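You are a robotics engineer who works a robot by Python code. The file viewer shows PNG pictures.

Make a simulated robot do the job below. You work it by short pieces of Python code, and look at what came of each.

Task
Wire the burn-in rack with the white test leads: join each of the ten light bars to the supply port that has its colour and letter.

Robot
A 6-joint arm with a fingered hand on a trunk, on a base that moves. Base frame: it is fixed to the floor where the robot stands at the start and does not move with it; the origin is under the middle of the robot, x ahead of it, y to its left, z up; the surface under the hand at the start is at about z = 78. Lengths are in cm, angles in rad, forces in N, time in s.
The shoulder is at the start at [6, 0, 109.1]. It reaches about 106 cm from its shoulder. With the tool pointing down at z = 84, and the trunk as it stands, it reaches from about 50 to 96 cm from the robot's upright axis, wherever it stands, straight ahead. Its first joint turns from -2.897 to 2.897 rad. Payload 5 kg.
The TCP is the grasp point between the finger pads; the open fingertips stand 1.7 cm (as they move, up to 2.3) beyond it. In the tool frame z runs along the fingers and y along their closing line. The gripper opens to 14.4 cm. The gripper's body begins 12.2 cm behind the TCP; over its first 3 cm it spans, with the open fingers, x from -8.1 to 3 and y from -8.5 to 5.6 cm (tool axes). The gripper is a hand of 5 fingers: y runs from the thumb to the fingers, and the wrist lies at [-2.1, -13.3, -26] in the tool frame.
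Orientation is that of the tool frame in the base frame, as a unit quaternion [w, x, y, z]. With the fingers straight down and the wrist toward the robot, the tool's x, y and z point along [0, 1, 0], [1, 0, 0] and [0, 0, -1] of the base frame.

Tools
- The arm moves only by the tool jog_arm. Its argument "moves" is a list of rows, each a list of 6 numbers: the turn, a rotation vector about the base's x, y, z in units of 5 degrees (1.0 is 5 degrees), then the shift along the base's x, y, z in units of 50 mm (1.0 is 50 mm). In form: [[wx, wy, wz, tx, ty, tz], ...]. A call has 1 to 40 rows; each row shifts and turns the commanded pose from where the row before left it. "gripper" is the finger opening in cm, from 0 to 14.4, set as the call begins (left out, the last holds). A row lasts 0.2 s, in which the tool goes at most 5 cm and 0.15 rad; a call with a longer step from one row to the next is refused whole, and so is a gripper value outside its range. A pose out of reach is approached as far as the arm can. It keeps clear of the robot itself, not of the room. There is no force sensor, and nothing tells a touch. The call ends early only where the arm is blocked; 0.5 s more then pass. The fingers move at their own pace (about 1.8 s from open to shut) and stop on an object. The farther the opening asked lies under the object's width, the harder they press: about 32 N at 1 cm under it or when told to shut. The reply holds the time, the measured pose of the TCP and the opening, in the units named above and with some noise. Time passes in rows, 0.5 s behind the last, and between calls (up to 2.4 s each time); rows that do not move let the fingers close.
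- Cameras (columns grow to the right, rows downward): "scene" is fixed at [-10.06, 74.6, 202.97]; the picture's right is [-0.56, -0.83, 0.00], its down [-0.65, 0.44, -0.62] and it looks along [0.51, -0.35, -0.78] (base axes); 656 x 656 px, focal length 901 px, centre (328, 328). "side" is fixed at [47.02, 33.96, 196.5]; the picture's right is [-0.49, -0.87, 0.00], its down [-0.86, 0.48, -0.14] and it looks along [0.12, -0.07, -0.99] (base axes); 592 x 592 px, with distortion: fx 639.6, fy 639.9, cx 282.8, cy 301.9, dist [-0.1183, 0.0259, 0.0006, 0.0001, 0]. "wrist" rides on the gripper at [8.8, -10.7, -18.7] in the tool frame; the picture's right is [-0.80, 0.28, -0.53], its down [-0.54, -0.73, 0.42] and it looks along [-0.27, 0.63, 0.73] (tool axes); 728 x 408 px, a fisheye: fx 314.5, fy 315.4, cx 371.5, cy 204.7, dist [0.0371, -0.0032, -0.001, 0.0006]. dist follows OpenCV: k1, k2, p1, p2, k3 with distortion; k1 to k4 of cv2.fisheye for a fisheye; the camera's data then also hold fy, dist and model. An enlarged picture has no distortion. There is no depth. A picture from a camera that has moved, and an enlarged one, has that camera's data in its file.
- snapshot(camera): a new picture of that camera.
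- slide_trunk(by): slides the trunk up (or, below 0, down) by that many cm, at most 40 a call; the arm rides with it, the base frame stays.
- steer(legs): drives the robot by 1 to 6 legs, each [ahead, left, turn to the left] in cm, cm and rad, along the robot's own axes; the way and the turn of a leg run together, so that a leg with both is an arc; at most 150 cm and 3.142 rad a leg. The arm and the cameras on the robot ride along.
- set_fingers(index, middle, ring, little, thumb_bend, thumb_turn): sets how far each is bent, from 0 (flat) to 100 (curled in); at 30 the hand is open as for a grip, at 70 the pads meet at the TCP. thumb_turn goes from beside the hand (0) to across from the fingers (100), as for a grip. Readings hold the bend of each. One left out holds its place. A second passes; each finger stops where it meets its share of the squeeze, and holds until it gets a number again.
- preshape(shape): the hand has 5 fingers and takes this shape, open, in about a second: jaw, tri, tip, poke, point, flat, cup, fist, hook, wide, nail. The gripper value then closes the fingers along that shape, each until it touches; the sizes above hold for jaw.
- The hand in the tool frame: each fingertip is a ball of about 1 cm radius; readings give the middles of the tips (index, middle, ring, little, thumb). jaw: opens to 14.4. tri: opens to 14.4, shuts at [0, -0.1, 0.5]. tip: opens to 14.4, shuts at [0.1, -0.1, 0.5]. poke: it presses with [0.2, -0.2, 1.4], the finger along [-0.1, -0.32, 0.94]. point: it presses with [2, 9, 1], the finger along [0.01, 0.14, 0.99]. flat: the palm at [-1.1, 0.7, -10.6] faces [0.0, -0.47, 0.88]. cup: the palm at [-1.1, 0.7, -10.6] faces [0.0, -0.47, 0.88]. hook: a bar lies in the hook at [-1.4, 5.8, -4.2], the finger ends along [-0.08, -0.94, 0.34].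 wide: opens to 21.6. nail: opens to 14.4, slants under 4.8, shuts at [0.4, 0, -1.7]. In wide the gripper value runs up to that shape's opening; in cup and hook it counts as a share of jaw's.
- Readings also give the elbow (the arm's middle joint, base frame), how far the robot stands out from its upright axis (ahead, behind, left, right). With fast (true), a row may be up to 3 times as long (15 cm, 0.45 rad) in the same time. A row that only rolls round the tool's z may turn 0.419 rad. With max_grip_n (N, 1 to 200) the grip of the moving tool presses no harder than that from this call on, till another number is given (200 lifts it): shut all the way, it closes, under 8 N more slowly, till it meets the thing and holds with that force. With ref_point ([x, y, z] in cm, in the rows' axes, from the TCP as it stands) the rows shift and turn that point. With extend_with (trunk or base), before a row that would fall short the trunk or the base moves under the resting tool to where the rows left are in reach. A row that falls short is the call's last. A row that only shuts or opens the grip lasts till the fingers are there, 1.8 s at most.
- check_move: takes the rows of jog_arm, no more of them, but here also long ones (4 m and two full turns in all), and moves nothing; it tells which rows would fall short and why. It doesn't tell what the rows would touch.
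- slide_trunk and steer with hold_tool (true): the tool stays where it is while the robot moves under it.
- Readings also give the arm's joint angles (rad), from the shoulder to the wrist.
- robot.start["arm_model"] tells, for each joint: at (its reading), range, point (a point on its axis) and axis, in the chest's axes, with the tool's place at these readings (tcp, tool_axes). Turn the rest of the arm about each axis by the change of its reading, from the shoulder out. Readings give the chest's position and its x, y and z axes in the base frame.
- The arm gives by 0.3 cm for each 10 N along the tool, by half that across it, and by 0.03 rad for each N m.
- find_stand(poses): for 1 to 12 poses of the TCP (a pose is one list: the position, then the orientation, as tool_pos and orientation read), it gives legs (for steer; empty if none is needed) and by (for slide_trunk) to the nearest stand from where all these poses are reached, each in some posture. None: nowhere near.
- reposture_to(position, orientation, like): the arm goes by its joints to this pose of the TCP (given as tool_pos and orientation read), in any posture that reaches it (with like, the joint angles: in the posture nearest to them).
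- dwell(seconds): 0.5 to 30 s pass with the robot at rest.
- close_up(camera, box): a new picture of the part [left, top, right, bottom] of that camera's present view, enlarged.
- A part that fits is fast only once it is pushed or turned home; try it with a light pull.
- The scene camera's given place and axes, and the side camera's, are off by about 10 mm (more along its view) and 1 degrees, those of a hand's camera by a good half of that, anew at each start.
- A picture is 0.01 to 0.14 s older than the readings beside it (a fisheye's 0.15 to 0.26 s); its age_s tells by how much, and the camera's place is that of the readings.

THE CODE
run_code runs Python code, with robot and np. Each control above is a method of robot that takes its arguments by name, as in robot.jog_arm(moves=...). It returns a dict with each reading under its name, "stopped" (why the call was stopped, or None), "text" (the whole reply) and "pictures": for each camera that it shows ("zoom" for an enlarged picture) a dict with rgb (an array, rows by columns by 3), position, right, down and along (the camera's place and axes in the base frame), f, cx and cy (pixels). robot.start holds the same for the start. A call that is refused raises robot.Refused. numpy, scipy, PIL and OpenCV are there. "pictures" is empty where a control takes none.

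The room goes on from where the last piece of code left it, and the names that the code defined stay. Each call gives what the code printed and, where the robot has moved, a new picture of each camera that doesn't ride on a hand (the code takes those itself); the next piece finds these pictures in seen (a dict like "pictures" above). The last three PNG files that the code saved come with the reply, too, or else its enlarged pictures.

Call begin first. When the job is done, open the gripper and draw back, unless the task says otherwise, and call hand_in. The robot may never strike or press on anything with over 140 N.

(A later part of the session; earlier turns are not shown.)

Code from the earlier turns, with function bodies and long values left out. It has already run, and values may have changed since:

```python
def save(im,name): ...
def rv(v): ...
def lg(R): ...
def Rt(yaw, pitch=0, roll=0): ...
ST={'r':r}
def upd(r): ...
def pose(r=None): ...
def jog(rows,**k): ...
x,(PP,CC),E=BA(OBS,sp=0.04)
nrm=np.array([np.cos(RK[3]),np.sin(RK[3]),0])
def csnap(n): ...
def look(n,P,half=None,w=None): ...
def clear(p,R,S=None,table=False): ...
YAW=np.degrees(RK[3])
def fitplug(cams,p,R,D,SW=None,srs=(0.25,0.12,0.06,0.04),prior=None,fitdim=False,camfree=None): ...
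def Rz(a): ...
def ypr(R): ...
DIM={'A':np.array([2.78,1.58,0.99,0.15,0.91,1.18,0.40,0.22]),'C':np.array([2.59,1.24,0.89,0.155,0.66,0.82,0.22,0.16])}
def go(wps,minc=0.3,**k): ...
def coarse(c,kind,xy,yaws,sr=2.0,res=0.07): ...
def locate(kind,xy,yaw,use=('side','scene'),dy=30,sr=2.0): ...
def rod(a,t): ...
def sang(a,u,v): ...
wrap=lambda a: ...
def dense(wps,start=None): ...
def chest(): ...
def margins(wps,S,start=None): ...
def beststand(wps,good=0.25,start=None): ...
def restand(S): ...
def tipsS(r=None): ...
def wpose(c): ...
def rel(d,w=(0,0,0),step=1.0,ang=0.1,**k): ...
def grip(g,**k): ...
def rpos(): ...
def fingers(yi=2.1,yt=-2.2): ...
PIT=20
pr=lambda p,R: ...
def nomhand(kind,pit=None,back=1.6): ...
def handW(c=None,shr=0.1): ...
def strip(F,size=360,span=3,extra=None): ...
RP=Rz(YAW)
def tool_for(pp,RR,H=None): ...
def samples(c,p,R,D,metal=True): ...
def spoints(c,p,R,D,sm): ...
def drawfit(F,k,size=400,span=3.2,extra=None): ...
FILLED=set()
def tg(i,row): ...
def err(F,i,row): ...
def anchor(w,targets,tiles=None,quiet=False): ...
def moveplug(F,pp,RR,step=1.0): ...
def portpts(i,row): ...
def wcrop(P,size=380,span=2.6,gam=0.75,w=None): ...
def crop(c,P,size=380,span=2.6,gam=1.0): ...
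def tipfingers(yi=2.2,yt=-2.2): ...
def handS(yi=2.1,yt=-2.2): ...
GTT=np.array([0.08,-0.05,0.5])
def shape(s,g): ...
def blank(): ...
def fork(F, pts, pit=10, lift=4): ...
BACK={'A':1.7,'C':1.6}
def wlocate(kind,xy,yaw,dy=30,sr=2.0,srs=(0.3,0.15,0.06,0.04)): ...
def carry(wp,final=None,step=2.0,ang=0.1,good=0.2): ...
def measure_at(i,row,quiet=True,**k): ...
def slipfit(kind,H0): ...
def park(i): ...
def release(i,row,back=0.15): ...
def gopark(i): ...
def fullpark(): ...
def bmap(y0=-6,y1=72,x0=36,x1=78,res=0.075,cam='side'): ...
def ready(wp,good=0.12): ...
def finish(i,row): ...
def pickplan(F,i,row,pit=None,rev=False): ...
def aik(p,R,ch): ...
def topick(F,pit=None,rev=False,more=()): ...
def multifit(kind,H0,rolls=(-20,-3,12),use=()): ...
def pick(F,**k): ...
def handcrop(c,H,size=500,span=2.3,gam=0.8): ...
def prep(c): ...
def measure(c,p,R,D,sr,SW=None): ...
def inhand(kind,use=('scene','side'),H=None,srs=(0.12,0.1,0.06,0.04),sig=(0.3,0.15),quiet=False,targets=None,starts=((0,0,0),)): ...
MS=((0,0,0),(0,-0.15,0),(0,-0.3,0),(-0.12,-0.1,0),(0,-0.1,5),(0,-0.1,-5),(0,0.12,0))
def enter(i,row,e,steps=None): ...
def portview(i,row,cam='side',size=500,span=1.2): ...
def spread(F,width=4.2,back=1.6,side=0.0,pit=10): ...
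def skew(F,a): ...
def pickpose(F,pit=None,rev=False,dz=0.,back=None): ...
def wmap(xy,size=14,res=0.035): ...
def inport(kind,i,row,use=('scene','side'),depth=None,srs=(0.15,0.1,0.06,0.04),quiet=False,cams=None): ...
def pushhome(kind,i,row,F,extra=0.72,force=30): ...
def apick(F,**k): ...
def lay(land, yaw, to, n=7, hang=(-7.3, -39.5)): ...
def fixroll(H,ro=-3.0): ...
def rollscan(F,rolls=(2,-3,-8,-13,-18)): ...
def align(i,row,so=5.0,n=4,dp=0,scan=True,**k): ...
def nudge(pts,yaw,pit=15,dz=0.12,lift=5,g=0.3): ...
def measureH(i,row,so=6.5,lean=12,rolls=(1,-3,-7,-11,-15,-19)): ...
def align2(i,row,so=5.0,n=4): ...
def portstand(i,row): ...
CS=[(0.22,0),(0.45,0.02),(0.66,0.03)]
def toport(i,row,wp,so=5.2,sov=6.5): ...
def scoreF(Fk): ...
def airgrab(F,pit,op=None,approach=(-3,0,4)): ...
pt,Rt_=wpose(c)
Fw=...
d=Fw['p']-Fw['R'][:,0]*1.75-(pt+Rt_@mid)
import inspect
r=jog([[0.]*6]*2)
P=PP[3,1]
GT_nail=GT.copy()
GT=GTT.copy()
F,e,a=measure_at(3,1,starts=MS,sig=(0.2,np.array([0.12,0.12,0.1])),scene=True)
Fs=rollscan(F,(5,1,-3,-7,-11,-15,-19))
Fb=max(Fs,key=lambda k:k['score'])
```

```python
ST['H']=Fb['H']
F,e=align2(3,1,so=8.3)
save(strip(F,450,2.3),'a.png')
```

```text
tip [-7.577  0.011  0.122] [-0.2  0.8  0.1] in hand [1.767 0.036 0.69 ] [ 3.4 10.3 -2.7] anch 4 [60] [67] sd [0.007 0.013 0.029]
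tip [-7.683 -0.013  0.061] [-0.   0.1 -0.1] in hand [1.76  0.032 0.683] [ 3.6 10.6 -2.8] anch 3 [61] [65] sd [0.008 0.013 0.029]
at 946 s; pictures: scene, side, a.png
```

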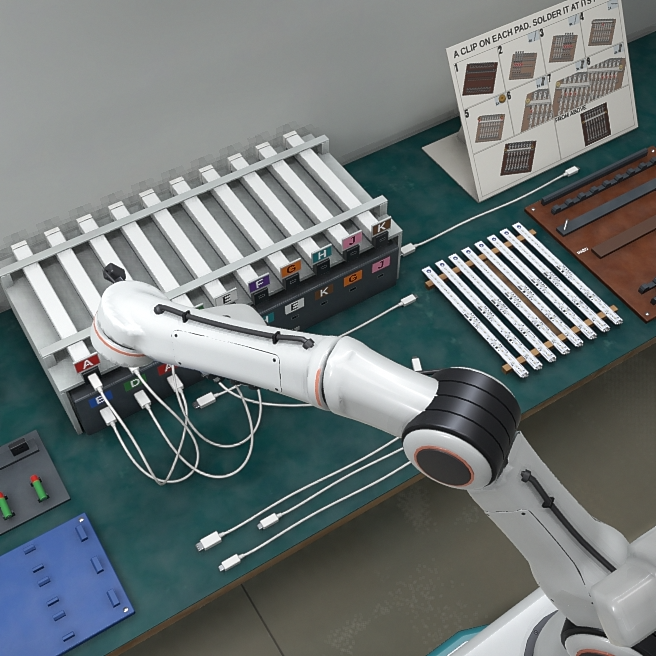

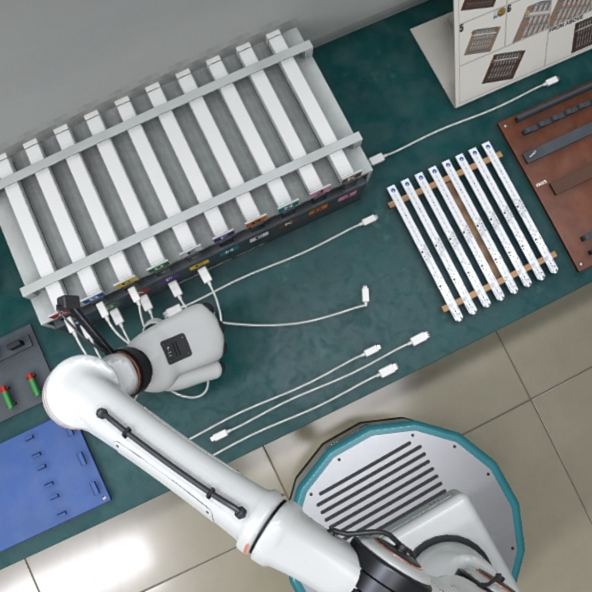

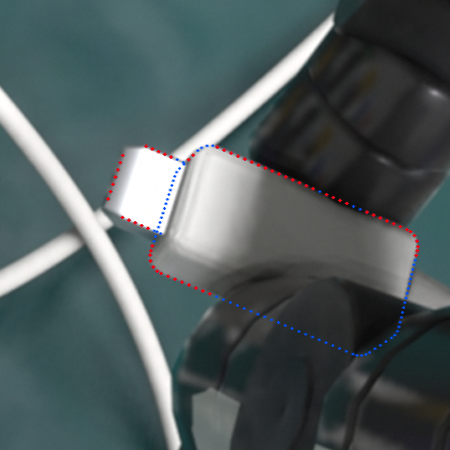

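```python
rel(RP@np.array([-0.4-e[0],-e[1]*0.8,-e[2]*0.8]),step=0.7);upd(robot.dwell(seconds=0.5))
def mpos(n=3):
    return np.mean([rpos()]+[wpose(csnap('wrist'))[0] for _ in range(n)],axis=0)
p0=mpos();x=-0.4;P=PP[3,1]
ims=[wcrop(P-nrm*1.1,300,2.5)]
for tgt in (0.0,0.25,0.5,0.7):
    rel(nrm*(tgt-x),step=0.1);x=tgt;m=RP.T@(mpos()-p0)-[0.4,0,0];print(tgt,m.round(2),ST['r']['grip_width'])
    ims.append(wcrop(P-nrm*1.1,300,2.5))
    if x-m[0]>0.35: break
save(np.hstack(ims),'a.png')
```

```text
0.0 [-0.05 -0.05  0.06] 1.12
0.25 [ 0.21 -0.22 -0.05] 1.12
0.5 [ 0.43  0.01 -0.05] 1.12
0.7 [ 0.56 -0.04 -0.03] 1.12
at 952 s; pictures: scene, side, a.png
```

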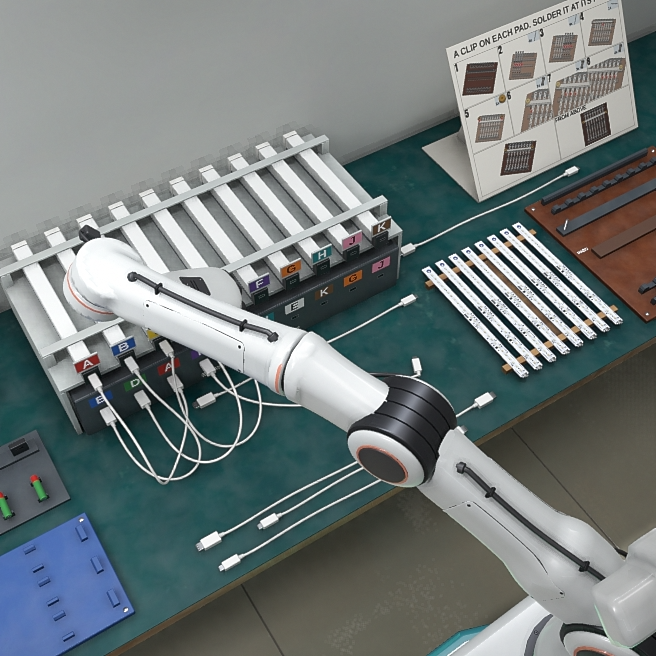

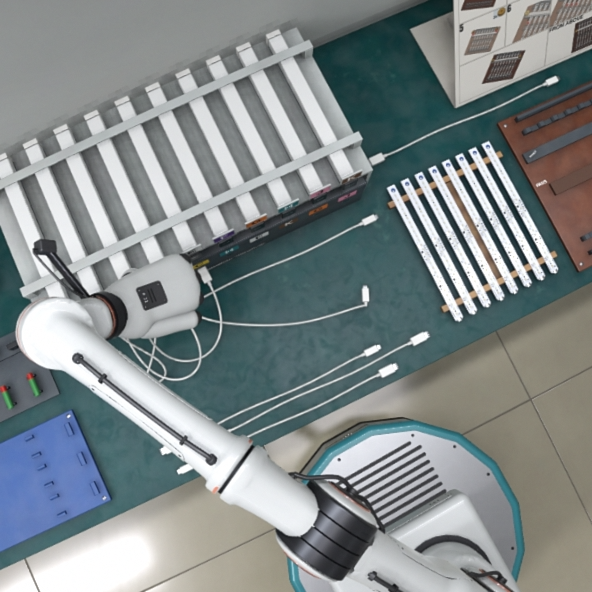

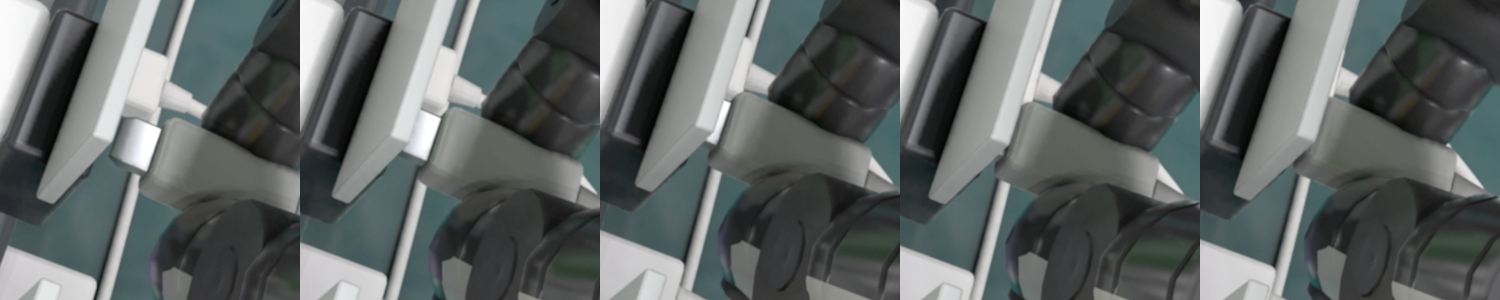

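```python
for tgt in (0.9,1.1,1.25,1.38):
    rel(nrm*(tgt-x),step=0.1);x=tgt;m=RP.T@(mpos()-p0)-[0.4,0,0];print(tgt,m.round(2),ST['r']['grip_width'])
    if x-m[0]>0.65: break
im0=wcrop(P-nrm*1.1,300,2.5)
rel(-nrm*max(0,x-m[0]-0.05),step=0.15);grip(DIM['C'][1]+1.2);rel([0,0,3],step=0.8);rel(-nrm*4+[0,0,2],step=1.5)
GT=GT_nail.copy()
gopark(3);F=inport('C',3,1)
save(np.hstack([im0,strip(F,300,3,portpts(3,1))]),'a.png')
```

```text
0.9 [ 0.86  0.04 -0.07] 1.12
1.1 [ 0.88  0.06 -0.03] 1.12
1.25 [ 0.91  0.   -0.08] 1.13
1.38 [ 1.08 -0.04  0.02] 1.1
port 3 1 front [0.001 0.033 0.009] [0.2 0.1 1.7] [103, 94] [103, 105]
at 963 s; pictures: scene, side, a.png
```

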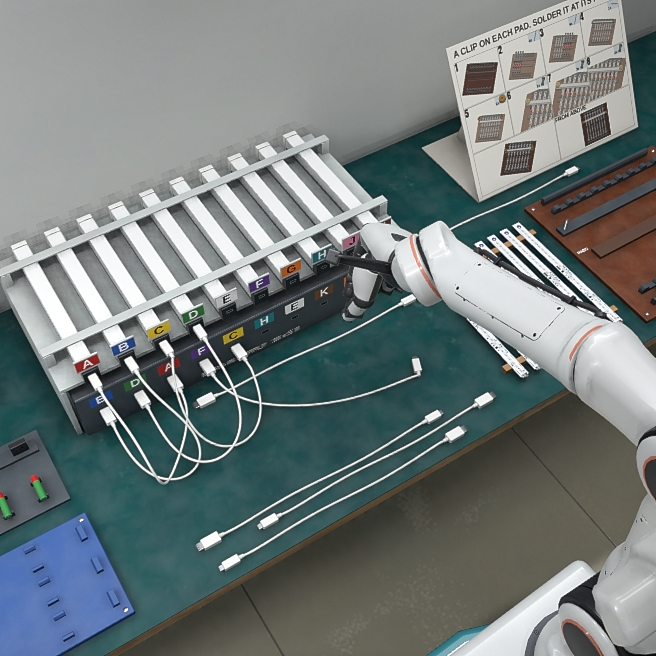

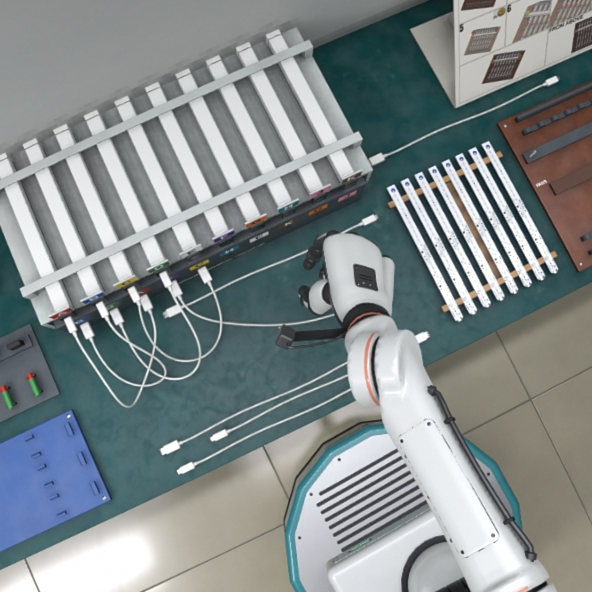

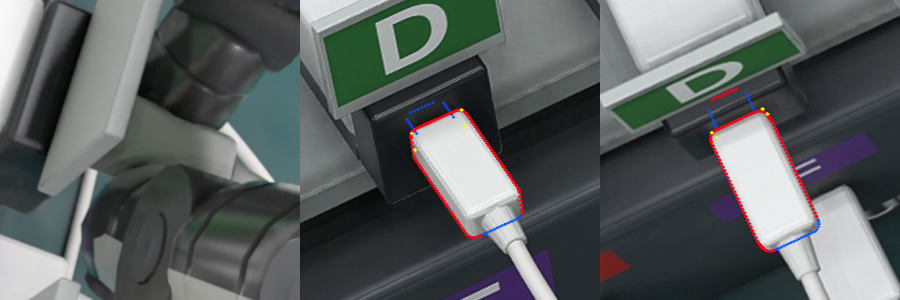

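```python
FILLED.add((3,1));fullpark()
save(bmap(-10,66,36,78,0.07),'a.png')
```

```text
at 967 s; pictures: scene, side, a.png
```

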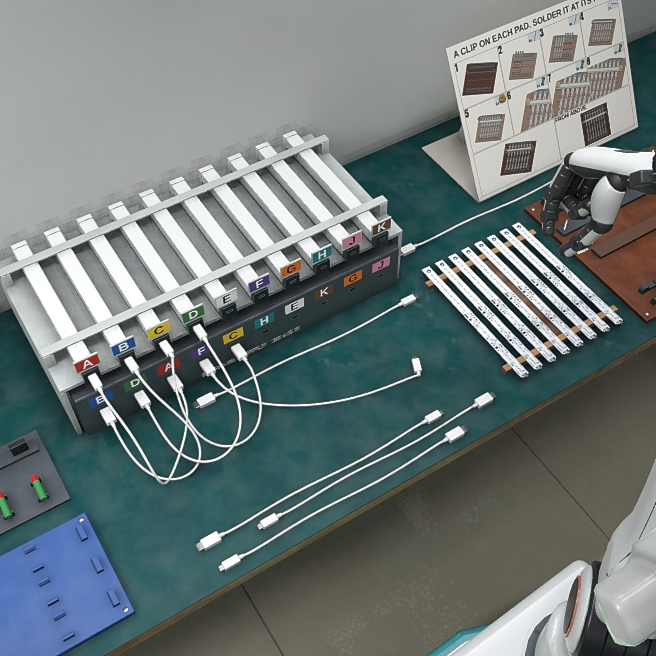

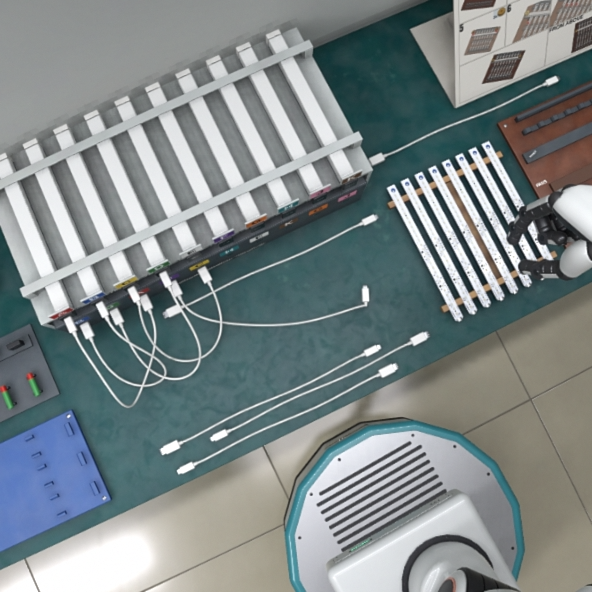

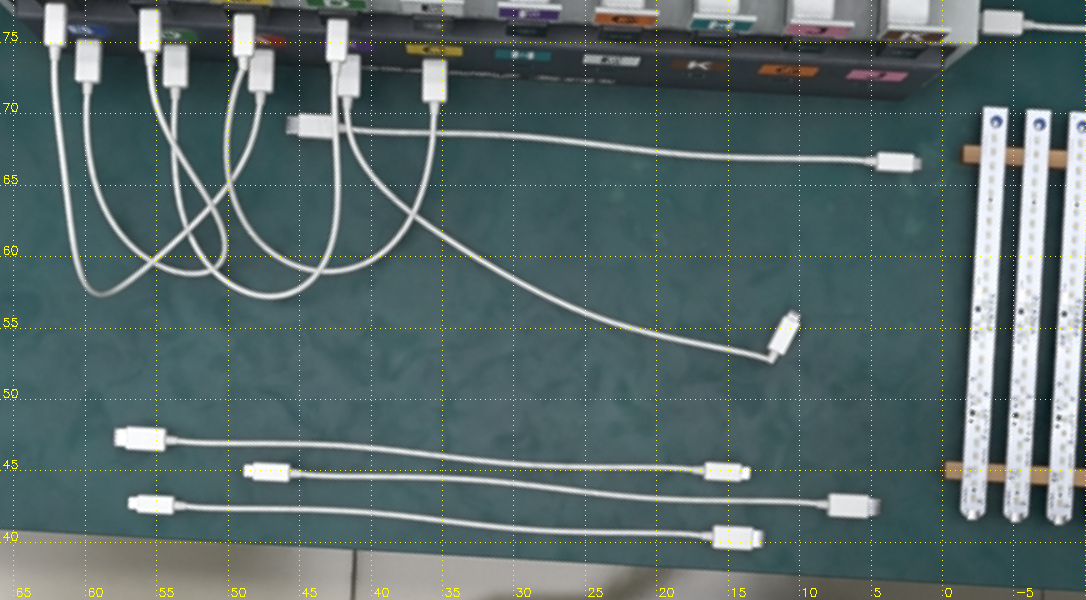

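```python
F=locate('A',(47.3,55.8),88);print(F['p'],ypr(F['R']),F['n'])
F['kind']='A'
topick(F,more=[(np.array([48,60,79.5]),Rt(85,10)),(np.array([47.3,53,79.5]),Rt(90,10))])
fork(F,[(47.5,57.5,86),(48.1,59.5,82)])
F=wlocate('A',(48.1,59.5),82)
save(np.hstack([wmap((46,56),14),drawfit(F,0,400)]),'a.png')
```

```text
[(0.95, array([47.3, 55.8]), np.int64(88)), (0.92, array([47.3, 55.8]), np.int64(83))]
A front [47.368 57.153 78.414] [86.5 -0.3 -1.4] [109, 107] [119, 107]
[47.368 57.153 78.414] [86.5 -0.3 -1.4] [109, 107]
restand (array([-4.02, 24.07, 84.  ]), np.float64(0.28), np.float64(0.07), np.float64(0.74))
stand [-4.17 24.12 84.18] tool moved [ 0.01 -0.04  0.03]
wrist sees A 0.92 [47.992 61.022 78.405] [88.   0.3 -0. ] [107] [107]
at 986 s; pictures: scene, side, a.png
```

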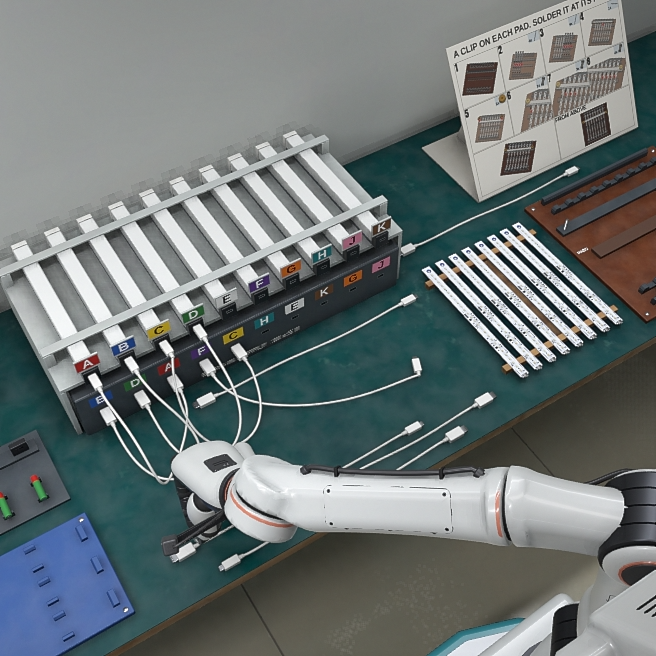

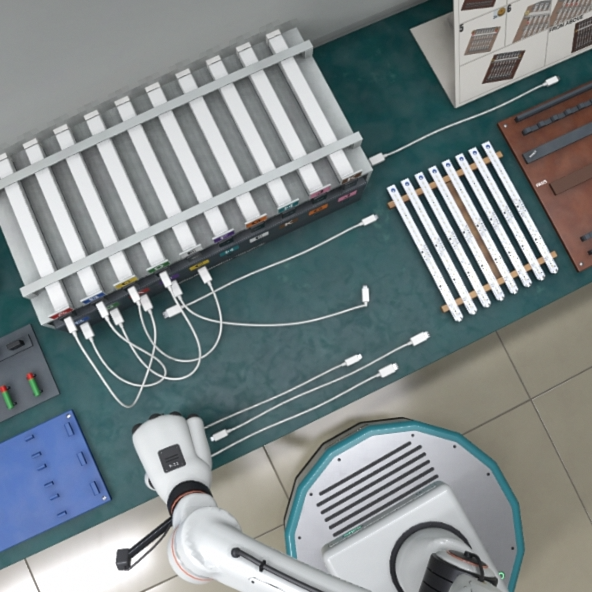

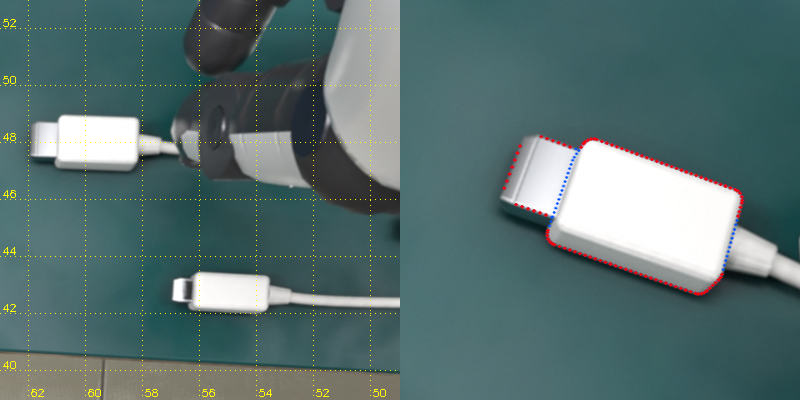

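```python
Fh=apick(F);print(ST['r']['grip_width'],rpos())
save(strip(Fh,400),'a.png')
```

```text
skew 0 (20.09, 18)
hover fit [0.07  0.118 0.045] [87.8 -0.  -0.2] [81] [81]
down: aim 77.5 read 77.47 77.47
width 1.2 0.96
in hand [ 1.75  -0.137 -0.59 ] ypr [-0.1 -3.4 35.7] pinch [-1.725  0.156  0.459] [54, 20] [56, 21]
refit [ 1.68  -0.223 -0.419] [ 1.3 -1.6 -2.2] [64] [67]
0.96 [48.   59.67 80.24]
at 998 s; pictures: scene, side, a.png
```

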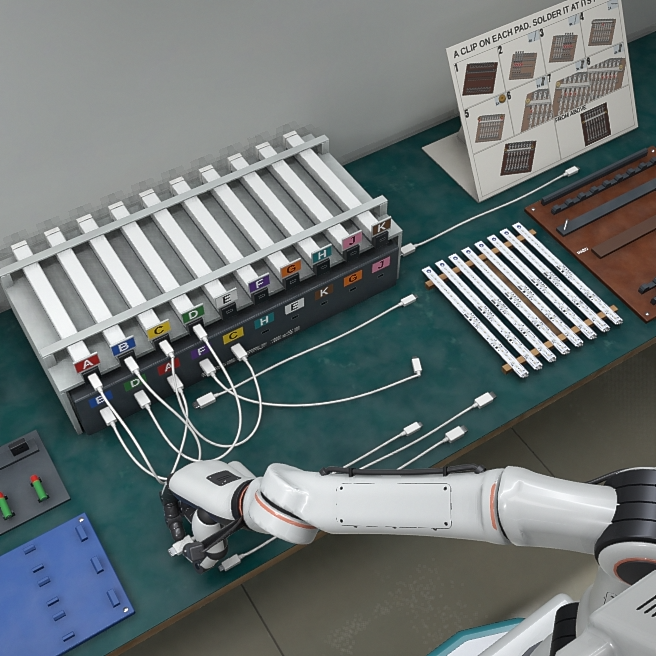

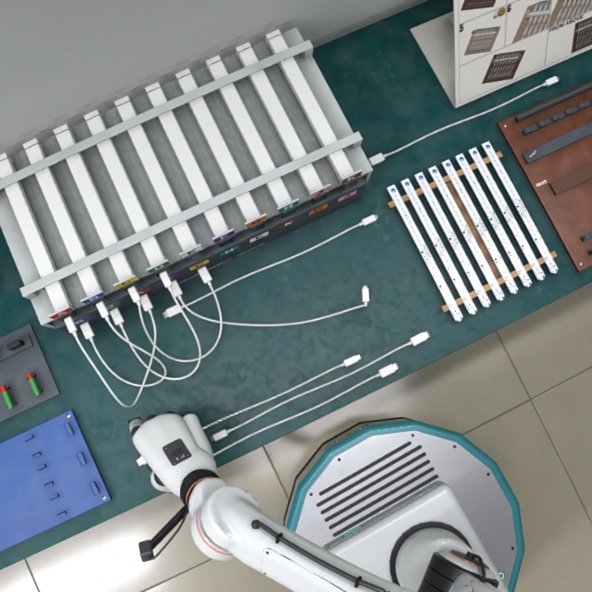

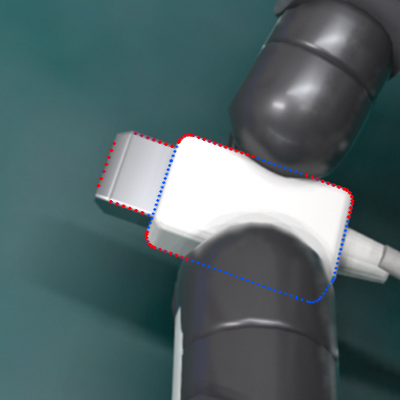

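```python
F,e=toport(5,0,[[([49,60,88],Rz(86)),([56,55,98],Rz(68))],[([61,44,100],Rz(45)),([64,33,98],Rz(15)),([64.5,30,92],Rz(0))]])
```

```text
tip [-5.586 -0.082  0.961] [-0.7 13.5  0.7] in hand [ 1.717 -0.229 -0.385] [ 0.5 -0.1 -1.8] anch 7 [54, 67] [61, 74] sd [0.005 0.012 0.025]
rollscan [104, 107, 104, 93, 79, 66] [ 1.724 -0.236 -0.398] [ 0.5  0.2 -2.9] [55, 65]
tip [-4.371  0.08  -0.16 ] [ 0.9 -0.6  0.2] in hand [ 1.681 -0.257 -0.338] [ 1.4 -0.4 -2.8] anch 6 [62, 53] [63, 66] sd [0.004 0.01  0.021]
tip [-4.319 -0.002 -0.039] [-0.2 -0.1 -0.2] in hand [ 1.68  -0.256 -0.344] [ 1.3 -0.4 -2.9] anch 6 [62, 53] [63, 67] sd [0.004 0.009 0.021]
at 1011 s; pictures: scene, side, c.png
```

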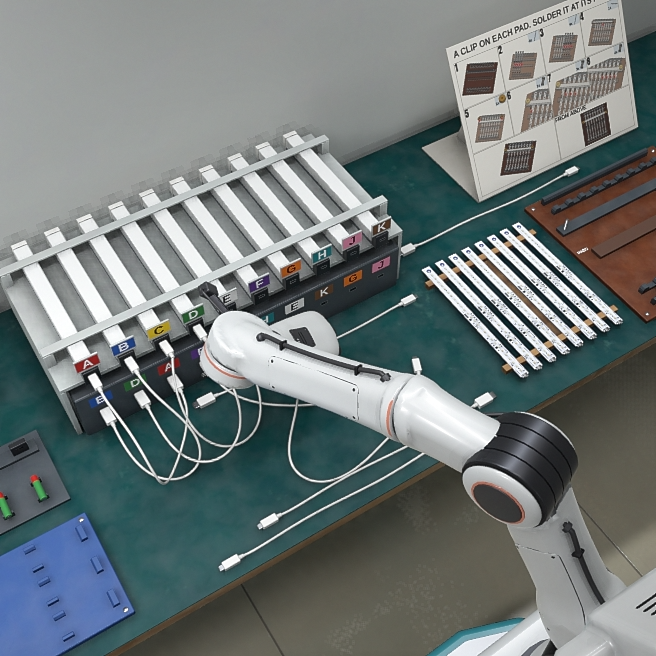

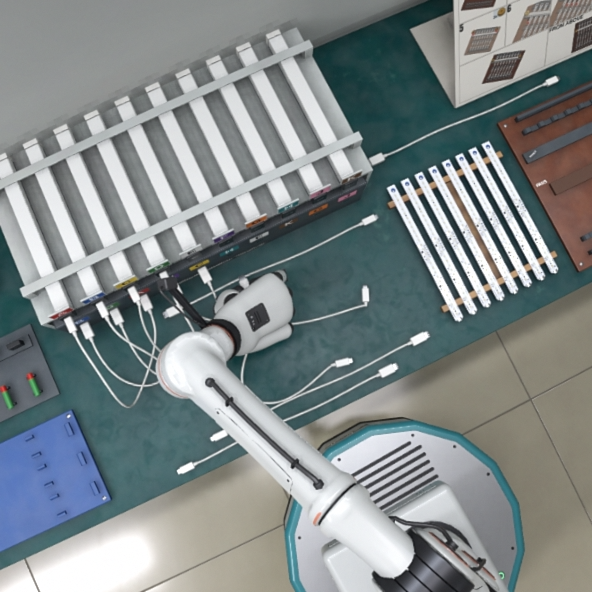

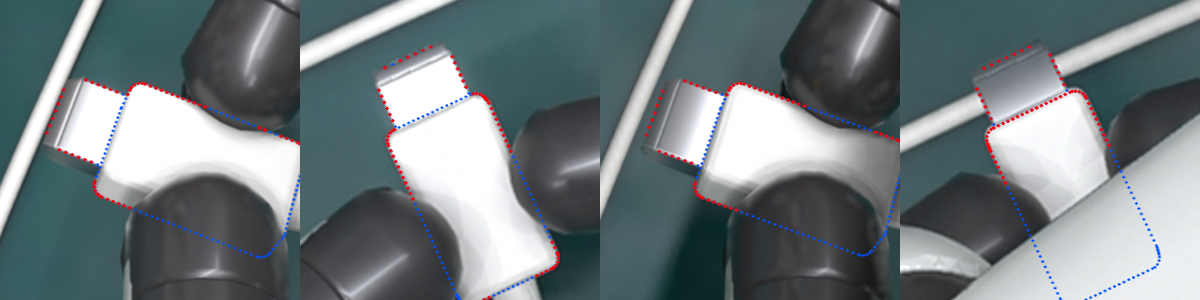

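```python
im,e2=enter(5,0,e);save(im,'a.png')
```

```text
aim 0.3 hand [0.32 0.17 0.05] tip [ 0.21 -0.03 -0.08] [-1.4  0.9 -0.1] slip [ 0.08 -0.01  0.24] [36] 0.8
aim 0.6 hand [0.45 0.   0.05] tip [0.25 0.14 0.03] [1.6 1.9 0.1] slip [0.09 0.02 0.22] [36] 0.83
aim 0.9 hand [0.71 0.05 0.04] tip [ 0.48 -0.04  0.13] [3.5 0.9 0.4] slip [0.17 0.05 0.27] [36] 0.83
at 1016 s; pictures: scene, side, a.png
```

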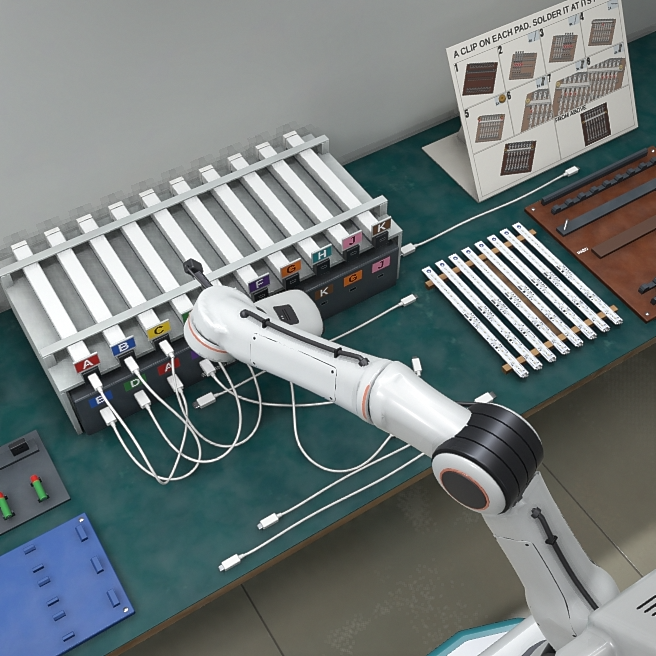

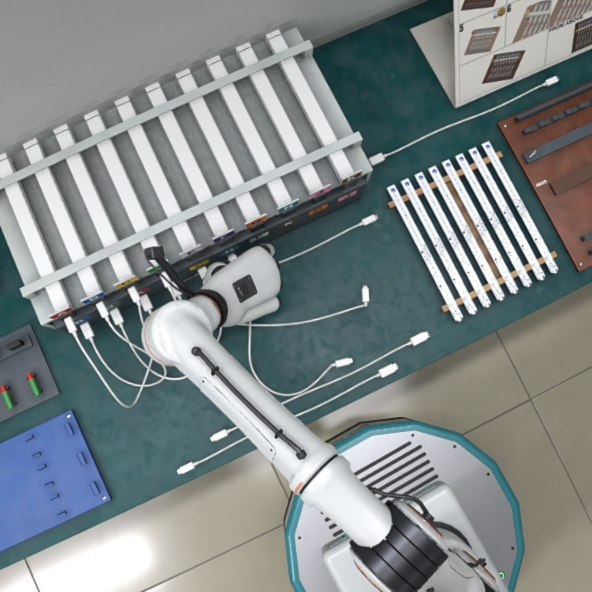

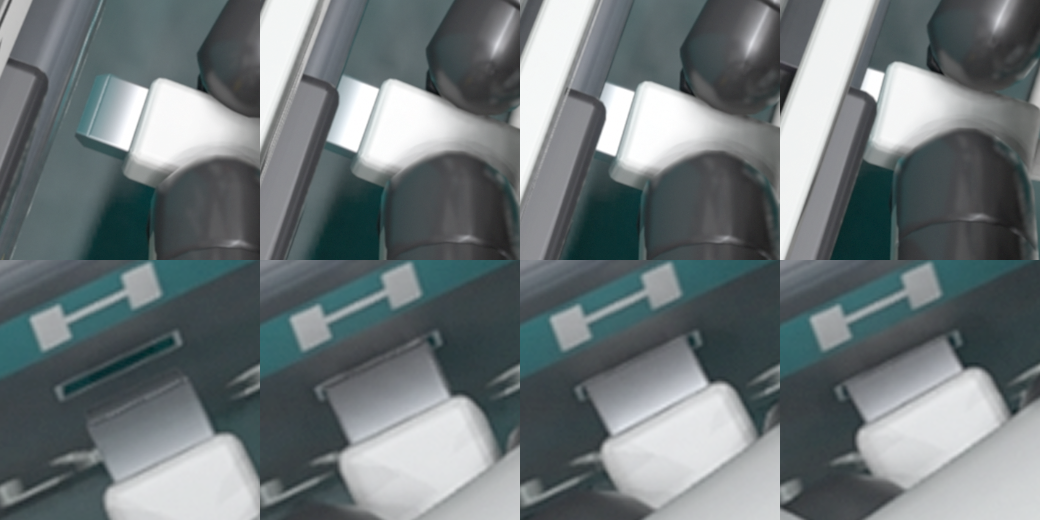

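```python
im=finish(5,0);save(im,'b.png');fullpark();save(bmap(-10,66,36,78,0.07),'a.png')
```

```text
port 5 0 front [-0.469 -0.011 -0.007] [3.4 3.2 0.2] [113, 110] [113, 126]
regrip shift [ 0.   -0.01 -0.05] [74] True
push [(0.2, 0.07), (0.4, 0.14), (0.6, 0.26), (0.8, 0.49), (1.0, 0.59), (1.19, 0.54)] width 0.97 0.95
port 5 0 front [-0.039 -0.001  0.018] [2.9 2.4 1.5] [106, 108] [107, 119]
at 1050 s; pictures: scene, side, b.png, a.png
```

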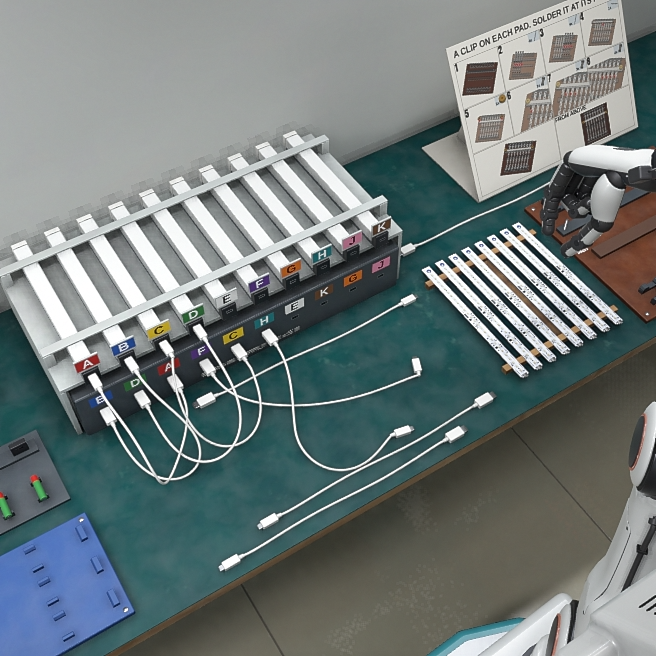

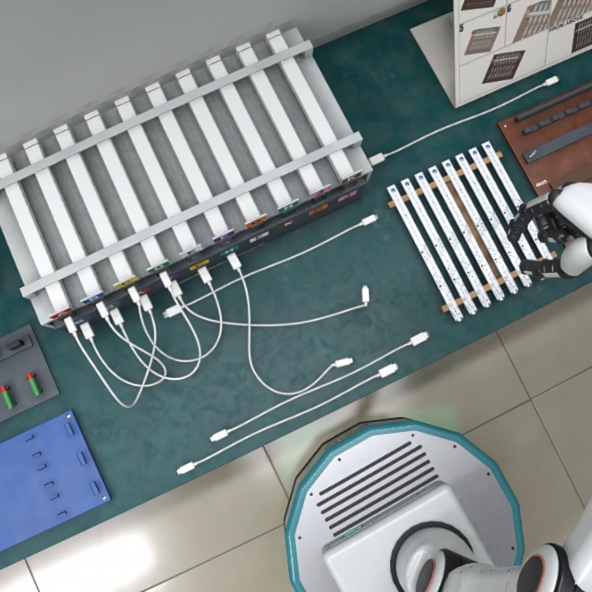

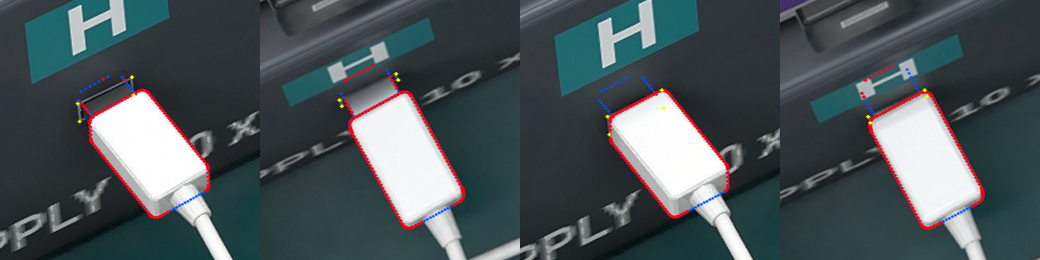

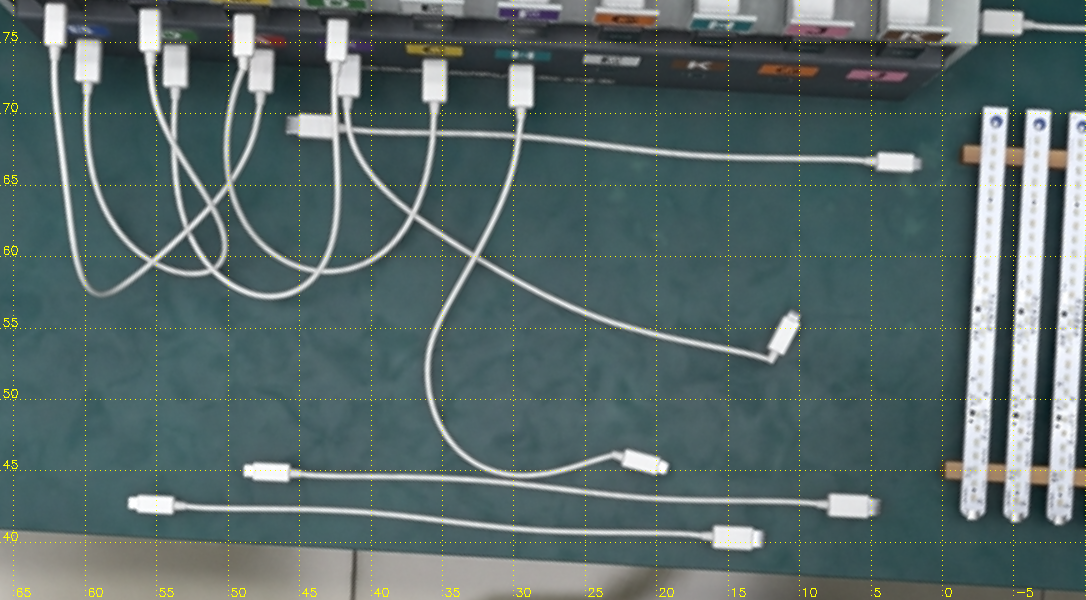

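```python
def regrip(kind,i,row,F,force=30):
    D=DIM[kind];Ri=Rt(YAW,PIT);Gq=F['p']-F['R'][:,0]*BACK[kind];t=Gq-Ri@GTT
    wp=[(t+[0,0,5]-nrm*7,Ri),(t+[0,0,2.5]-nrm*1.0,Ri)]
    S=beststand(wp+[(t+nrm,Ri)],start=pose())
    if S[2]<0.15 and S[1]>S[2]+0.03: print('restand',S);restand(S[0])
    go(wp[:1]);shape('tip',D[1]+1.2);go(wp[1:],step=1.5);go([(t-nrm*0.1,Ri)],step=0.7);upd(robot.dwell(seconds=0.5))
    w=csnap('wrist');c=look('wrist',Gq,w=w);pt,Rt_=wpose(c)
    Fw=fitplug([c],F['p'],F['R'],D,SW=handW(c),prior=lambda p,R:np.r_[(p[2]-F['p'][2])/0.02,(p-F['p'])/0.12,lg(F['R'].T@R)/0.01],srs=(0.2,0.1,0.05))
    ft=np.array(ST['r']['fingertips']);mid=(ft[0]+ft[4])/2+[0,0.075,0];mid[[0,2]]=GTT[[0,2]]
    ok=Fw['n'][0]>35 and np.linalg.norm(Fw['p']-F['p'])<0.3
    d=(Fw['p'] if ok else F['p'])-F['R'][:,0]*BACK[kind]-(pt+Rt_@mid);d[2]=Gq[2]-((pt[2]+rpos()[2])/2+(Rt_@mid)[2])
    print('regrip shift',(RP.T@d).round(2),Fw['n'],ok)
    rel(d);grip(0,max_grip_n=force);r=jog([[0.]*6]*2)
    if r['grip_width']<0.25: raise RuntimeError('regrip empty')
gopark(5);F0=inport('A',5,0)
regrip('A',5,0,F0);p0=mpos()
sh=lambda:crop(look('side',PP[5,0]),PP[5,0]-nrm*0.3,260,1.4,0.7)
ims=[sh()]
rel(RP@[0.25,0.15,0.12],step=0.1);print(RP.T@(mpos()-p0));ims.append(sh())
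rel(RP@[0.35,0,0],step=0.1);print(RP.T@(mpos()-p0));ims.append(sh())
rel(RP@[-0.6,-0.05,-0.04],step=0.1);print(RP.T@(mpos()-p0));ims.append(sh())
rel(RP@[-0.15,0,0],step=0.1);print(RP.T@(mpos()-p0));ims.append(sh())
rel(RP@[0.15,0,0],step=0.1)
grip(DIM['A'][1]+1.2);rel([0,0,3],step=0.8);rel(-nrm*4+[0,0,2],step=1.5);gopark(5);F=inport('A',5,0)
save(np.hstack(ims),'a.png')
```

```text
port 5 0 front [-0.039 -0.001  0.017] [2.9 2.4 1.4] [106, 108] [107, 119]
regrip shift [0.16 0.04 0.01] [92] True
[0.186 0.073 0.15 ]
[ 0.22  -0.044  0.094]
[0.094 0.072 0.121]
[-0.058  0.08   0.097]
port 5 0 front [-0.013  0.036  0.029] [-0.3 -0.7  2.9] [105, 115] [106, 121]
at 1075 s; pictures: scene, side, a.png
```

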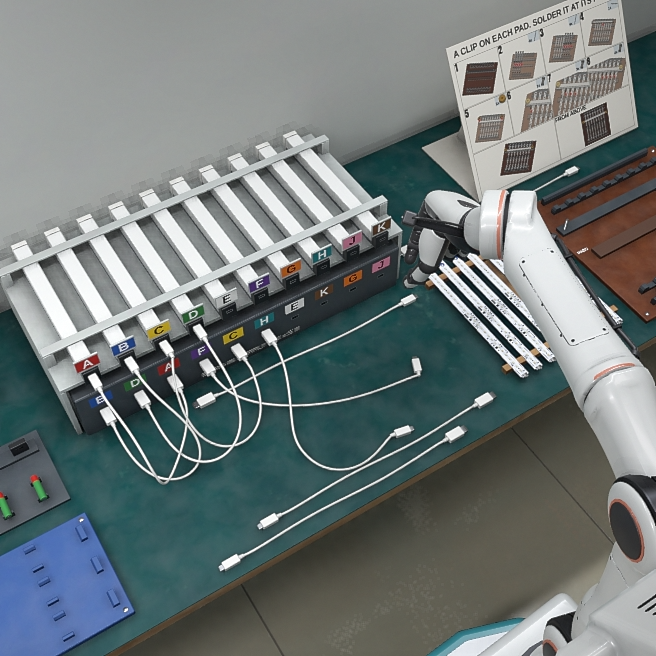

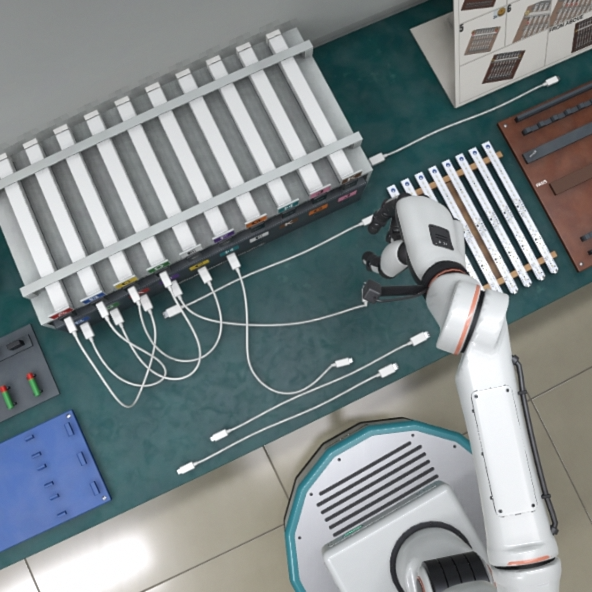

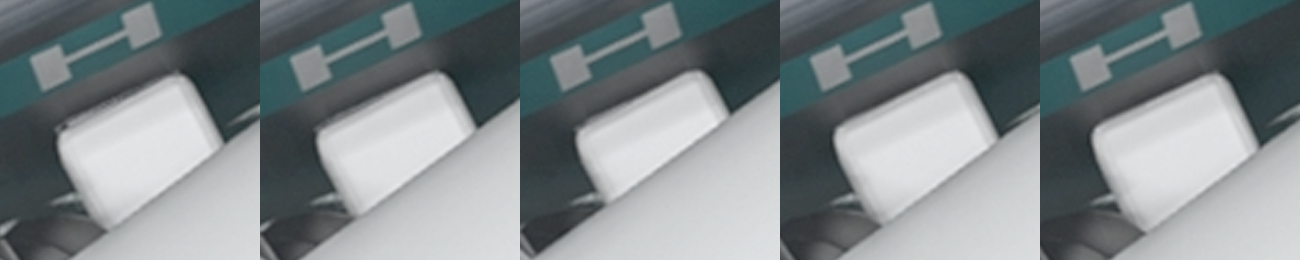

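```python
def pushhome(kind,i,row,F,extra=0.68,force=30):
    D=DIM[kind];gap=-(RP.T@(F['p']-PP[i,row]))[0];yw=ypr(RP.T@F['R'])[0];yw=yw if abs(yw)>6 else 0
    Ri=Rt(YAW+yw*0.6,PIT);Gq=F['p']-F['R'][:,0]*BACK[kind];t=Gq-Ri@GTT
    wp=[(t+[0,0,5]-nrm*7,Ri),(t+[0,0,2.5]-nrm*1.0,Ri)]
    S=beststand(wp+[(t+nrm,Ri)],start=pose())
    if S[2]<0.15 and S[1]>S[2]+0.03: print('restand',S);restand(S[0])
    go(wp[:1]);shape('tip',D[1]+1.2);go(wp[1:],step=1.5);go([(t-nrm*0.1,Ri)],step=0.7);upd(robot.dwell(seconds=0.5))
    w=csnap('wrist');c=look('wrist',Gq,w=w);pt,Rt_=wpose(c)
    Fw=fitplug([c],F['p'],F['R'],D,SW=handW(c),prior=lambda p,R:np.r_[(p[2]-F['p'][2])/0.02,(p-F['p'])/0.12,lg(F['R'].T@R)/0.01],srs=(0.2,0.1,0.05))
    ft=np.array(ST['r']['fingertips']);mid=(ft[0]+ft[4])/2+[0,0.075,0];mid[[0,2]]=GTT[[0,2]]
    ok=Fw['n'][0]>35 and np.linalg.norm(Fw['p']-F['p'])<0.3
    d=(Fw['p'] if ok else F['p'])-F['R'][:,0]*BACK[kind]-(pt+Rt_@mid);d[2]=Gq[2]-((pt[2]+rpos()[2])/2+(Rt_@mid)[2])
    print('regrip shift',(RP.T@d).round(2),Fw['n'],ok)
    rel(d);grip(0,max_grip_n=force if not yw else 10);r=jog([[0.]*6]*2)
    if r['grip_width']<0.25: raise RuntimeError('regrip empty')
    off=RP.T@(Gq-PP[i,row]);off[0]=-0.05;off[1:]+=np.clip(off[1:]*0.6,-0.06,0.06)
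    Rn=Rt(YAW,PIT);rel(-RP@off+(Ri-Rn)@GTT,lg(Rn@Ri.T),step=0.12,ang=0.04);grip(0,max_grip_n=force)
    p0=mpos();x=0;log=[]
    while x<gap+extra-0.01:
        s=min(0.2,gap+extra-x);rel(nrm*s,step=0.1);x+=s;m=float((mpos(1)-p0)@nrm);log.append((round(float(x),2),round(m,2)))
        if x-m>0.65: break
    print('push',log,'width',r['grip_width'],ST['r']['grip_width'])
    rel(-nrm*max(0,x-m-0.05),step=0.15);grip(D[1]+1.2);rel([0,0,3],step=0.8);rel(-nrm*4+[0,0,2],step=1.5)
F=locate('A',(42.5,6.5),-90);F['kind']='A'
topick(F);Fh=apick(F);print(ST['r']['grip_width'],rpos())
save(strip(Fh,400),'a.png')
```

```text
[(0.95, array([42.64,  6.71]), np.int64(-95)), (0.94, array([42.64,  6.71]), np.int64(-90))]
A front [42.53   5.273 78.376] [-93.3  -0.   -0.4] [109, 123] [121, 123]
skew 0 (9.71, 81)
hover fit [0.051 0.006 0.058] [-93.5  -0.2  -0.3] [79] [79]
down: aim 77.5 read 77.6 77.45
width 1.31 0.98
in hand [ 1.684 -0.123 -0.428] ypr [ 0.4 -1.3 -1.6] pinch [-1.706 -0.131  0.698] [66] [68]
refit [ 1.686 -0.121 -0.427] [ 0.4 -1.2 -1.8] [66] [69]
0.98 [42.65  6.77 80.28]
at 1093 s; pictures: scene, side, a.png
```

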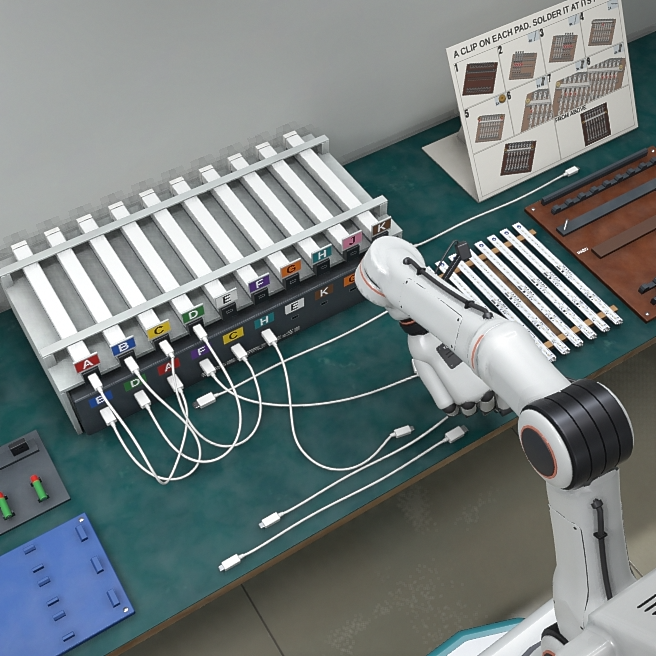

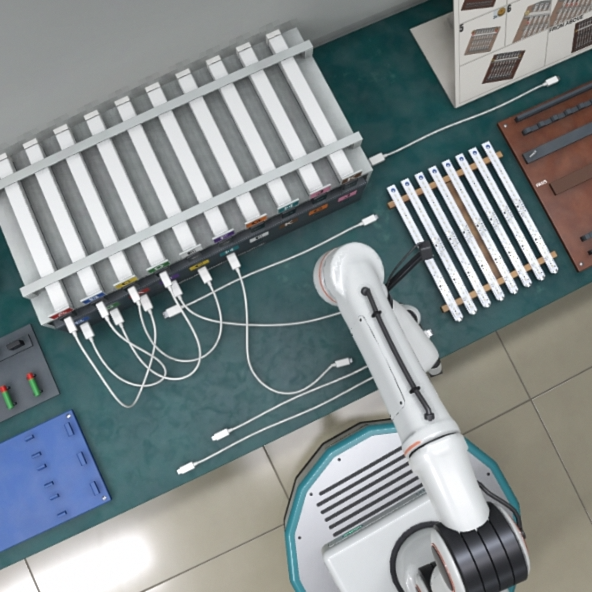

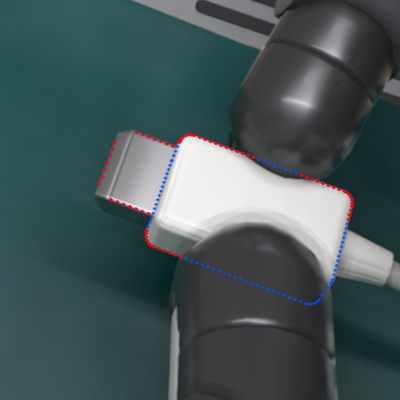

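```python
carry([([42.6,8,90],Rz(-90)),([45,13,98],Rz(-85)),([55,16,99],Rz(-65)),([65,19,97],Rz(-45))])
save(bmap(-10,66,36,78,0.07),'a.png')
```

```text
restand (array([-4.07, 23.96, 96.  ]), np.float64(0.32), np.float64(-1.0), np.float64(0.81))
stand [-3.97 24.06 95.7 ] tool moved [ 0.05 -0.05 -0.04]
at 1100 s; pictures: scene, side, a.png
```

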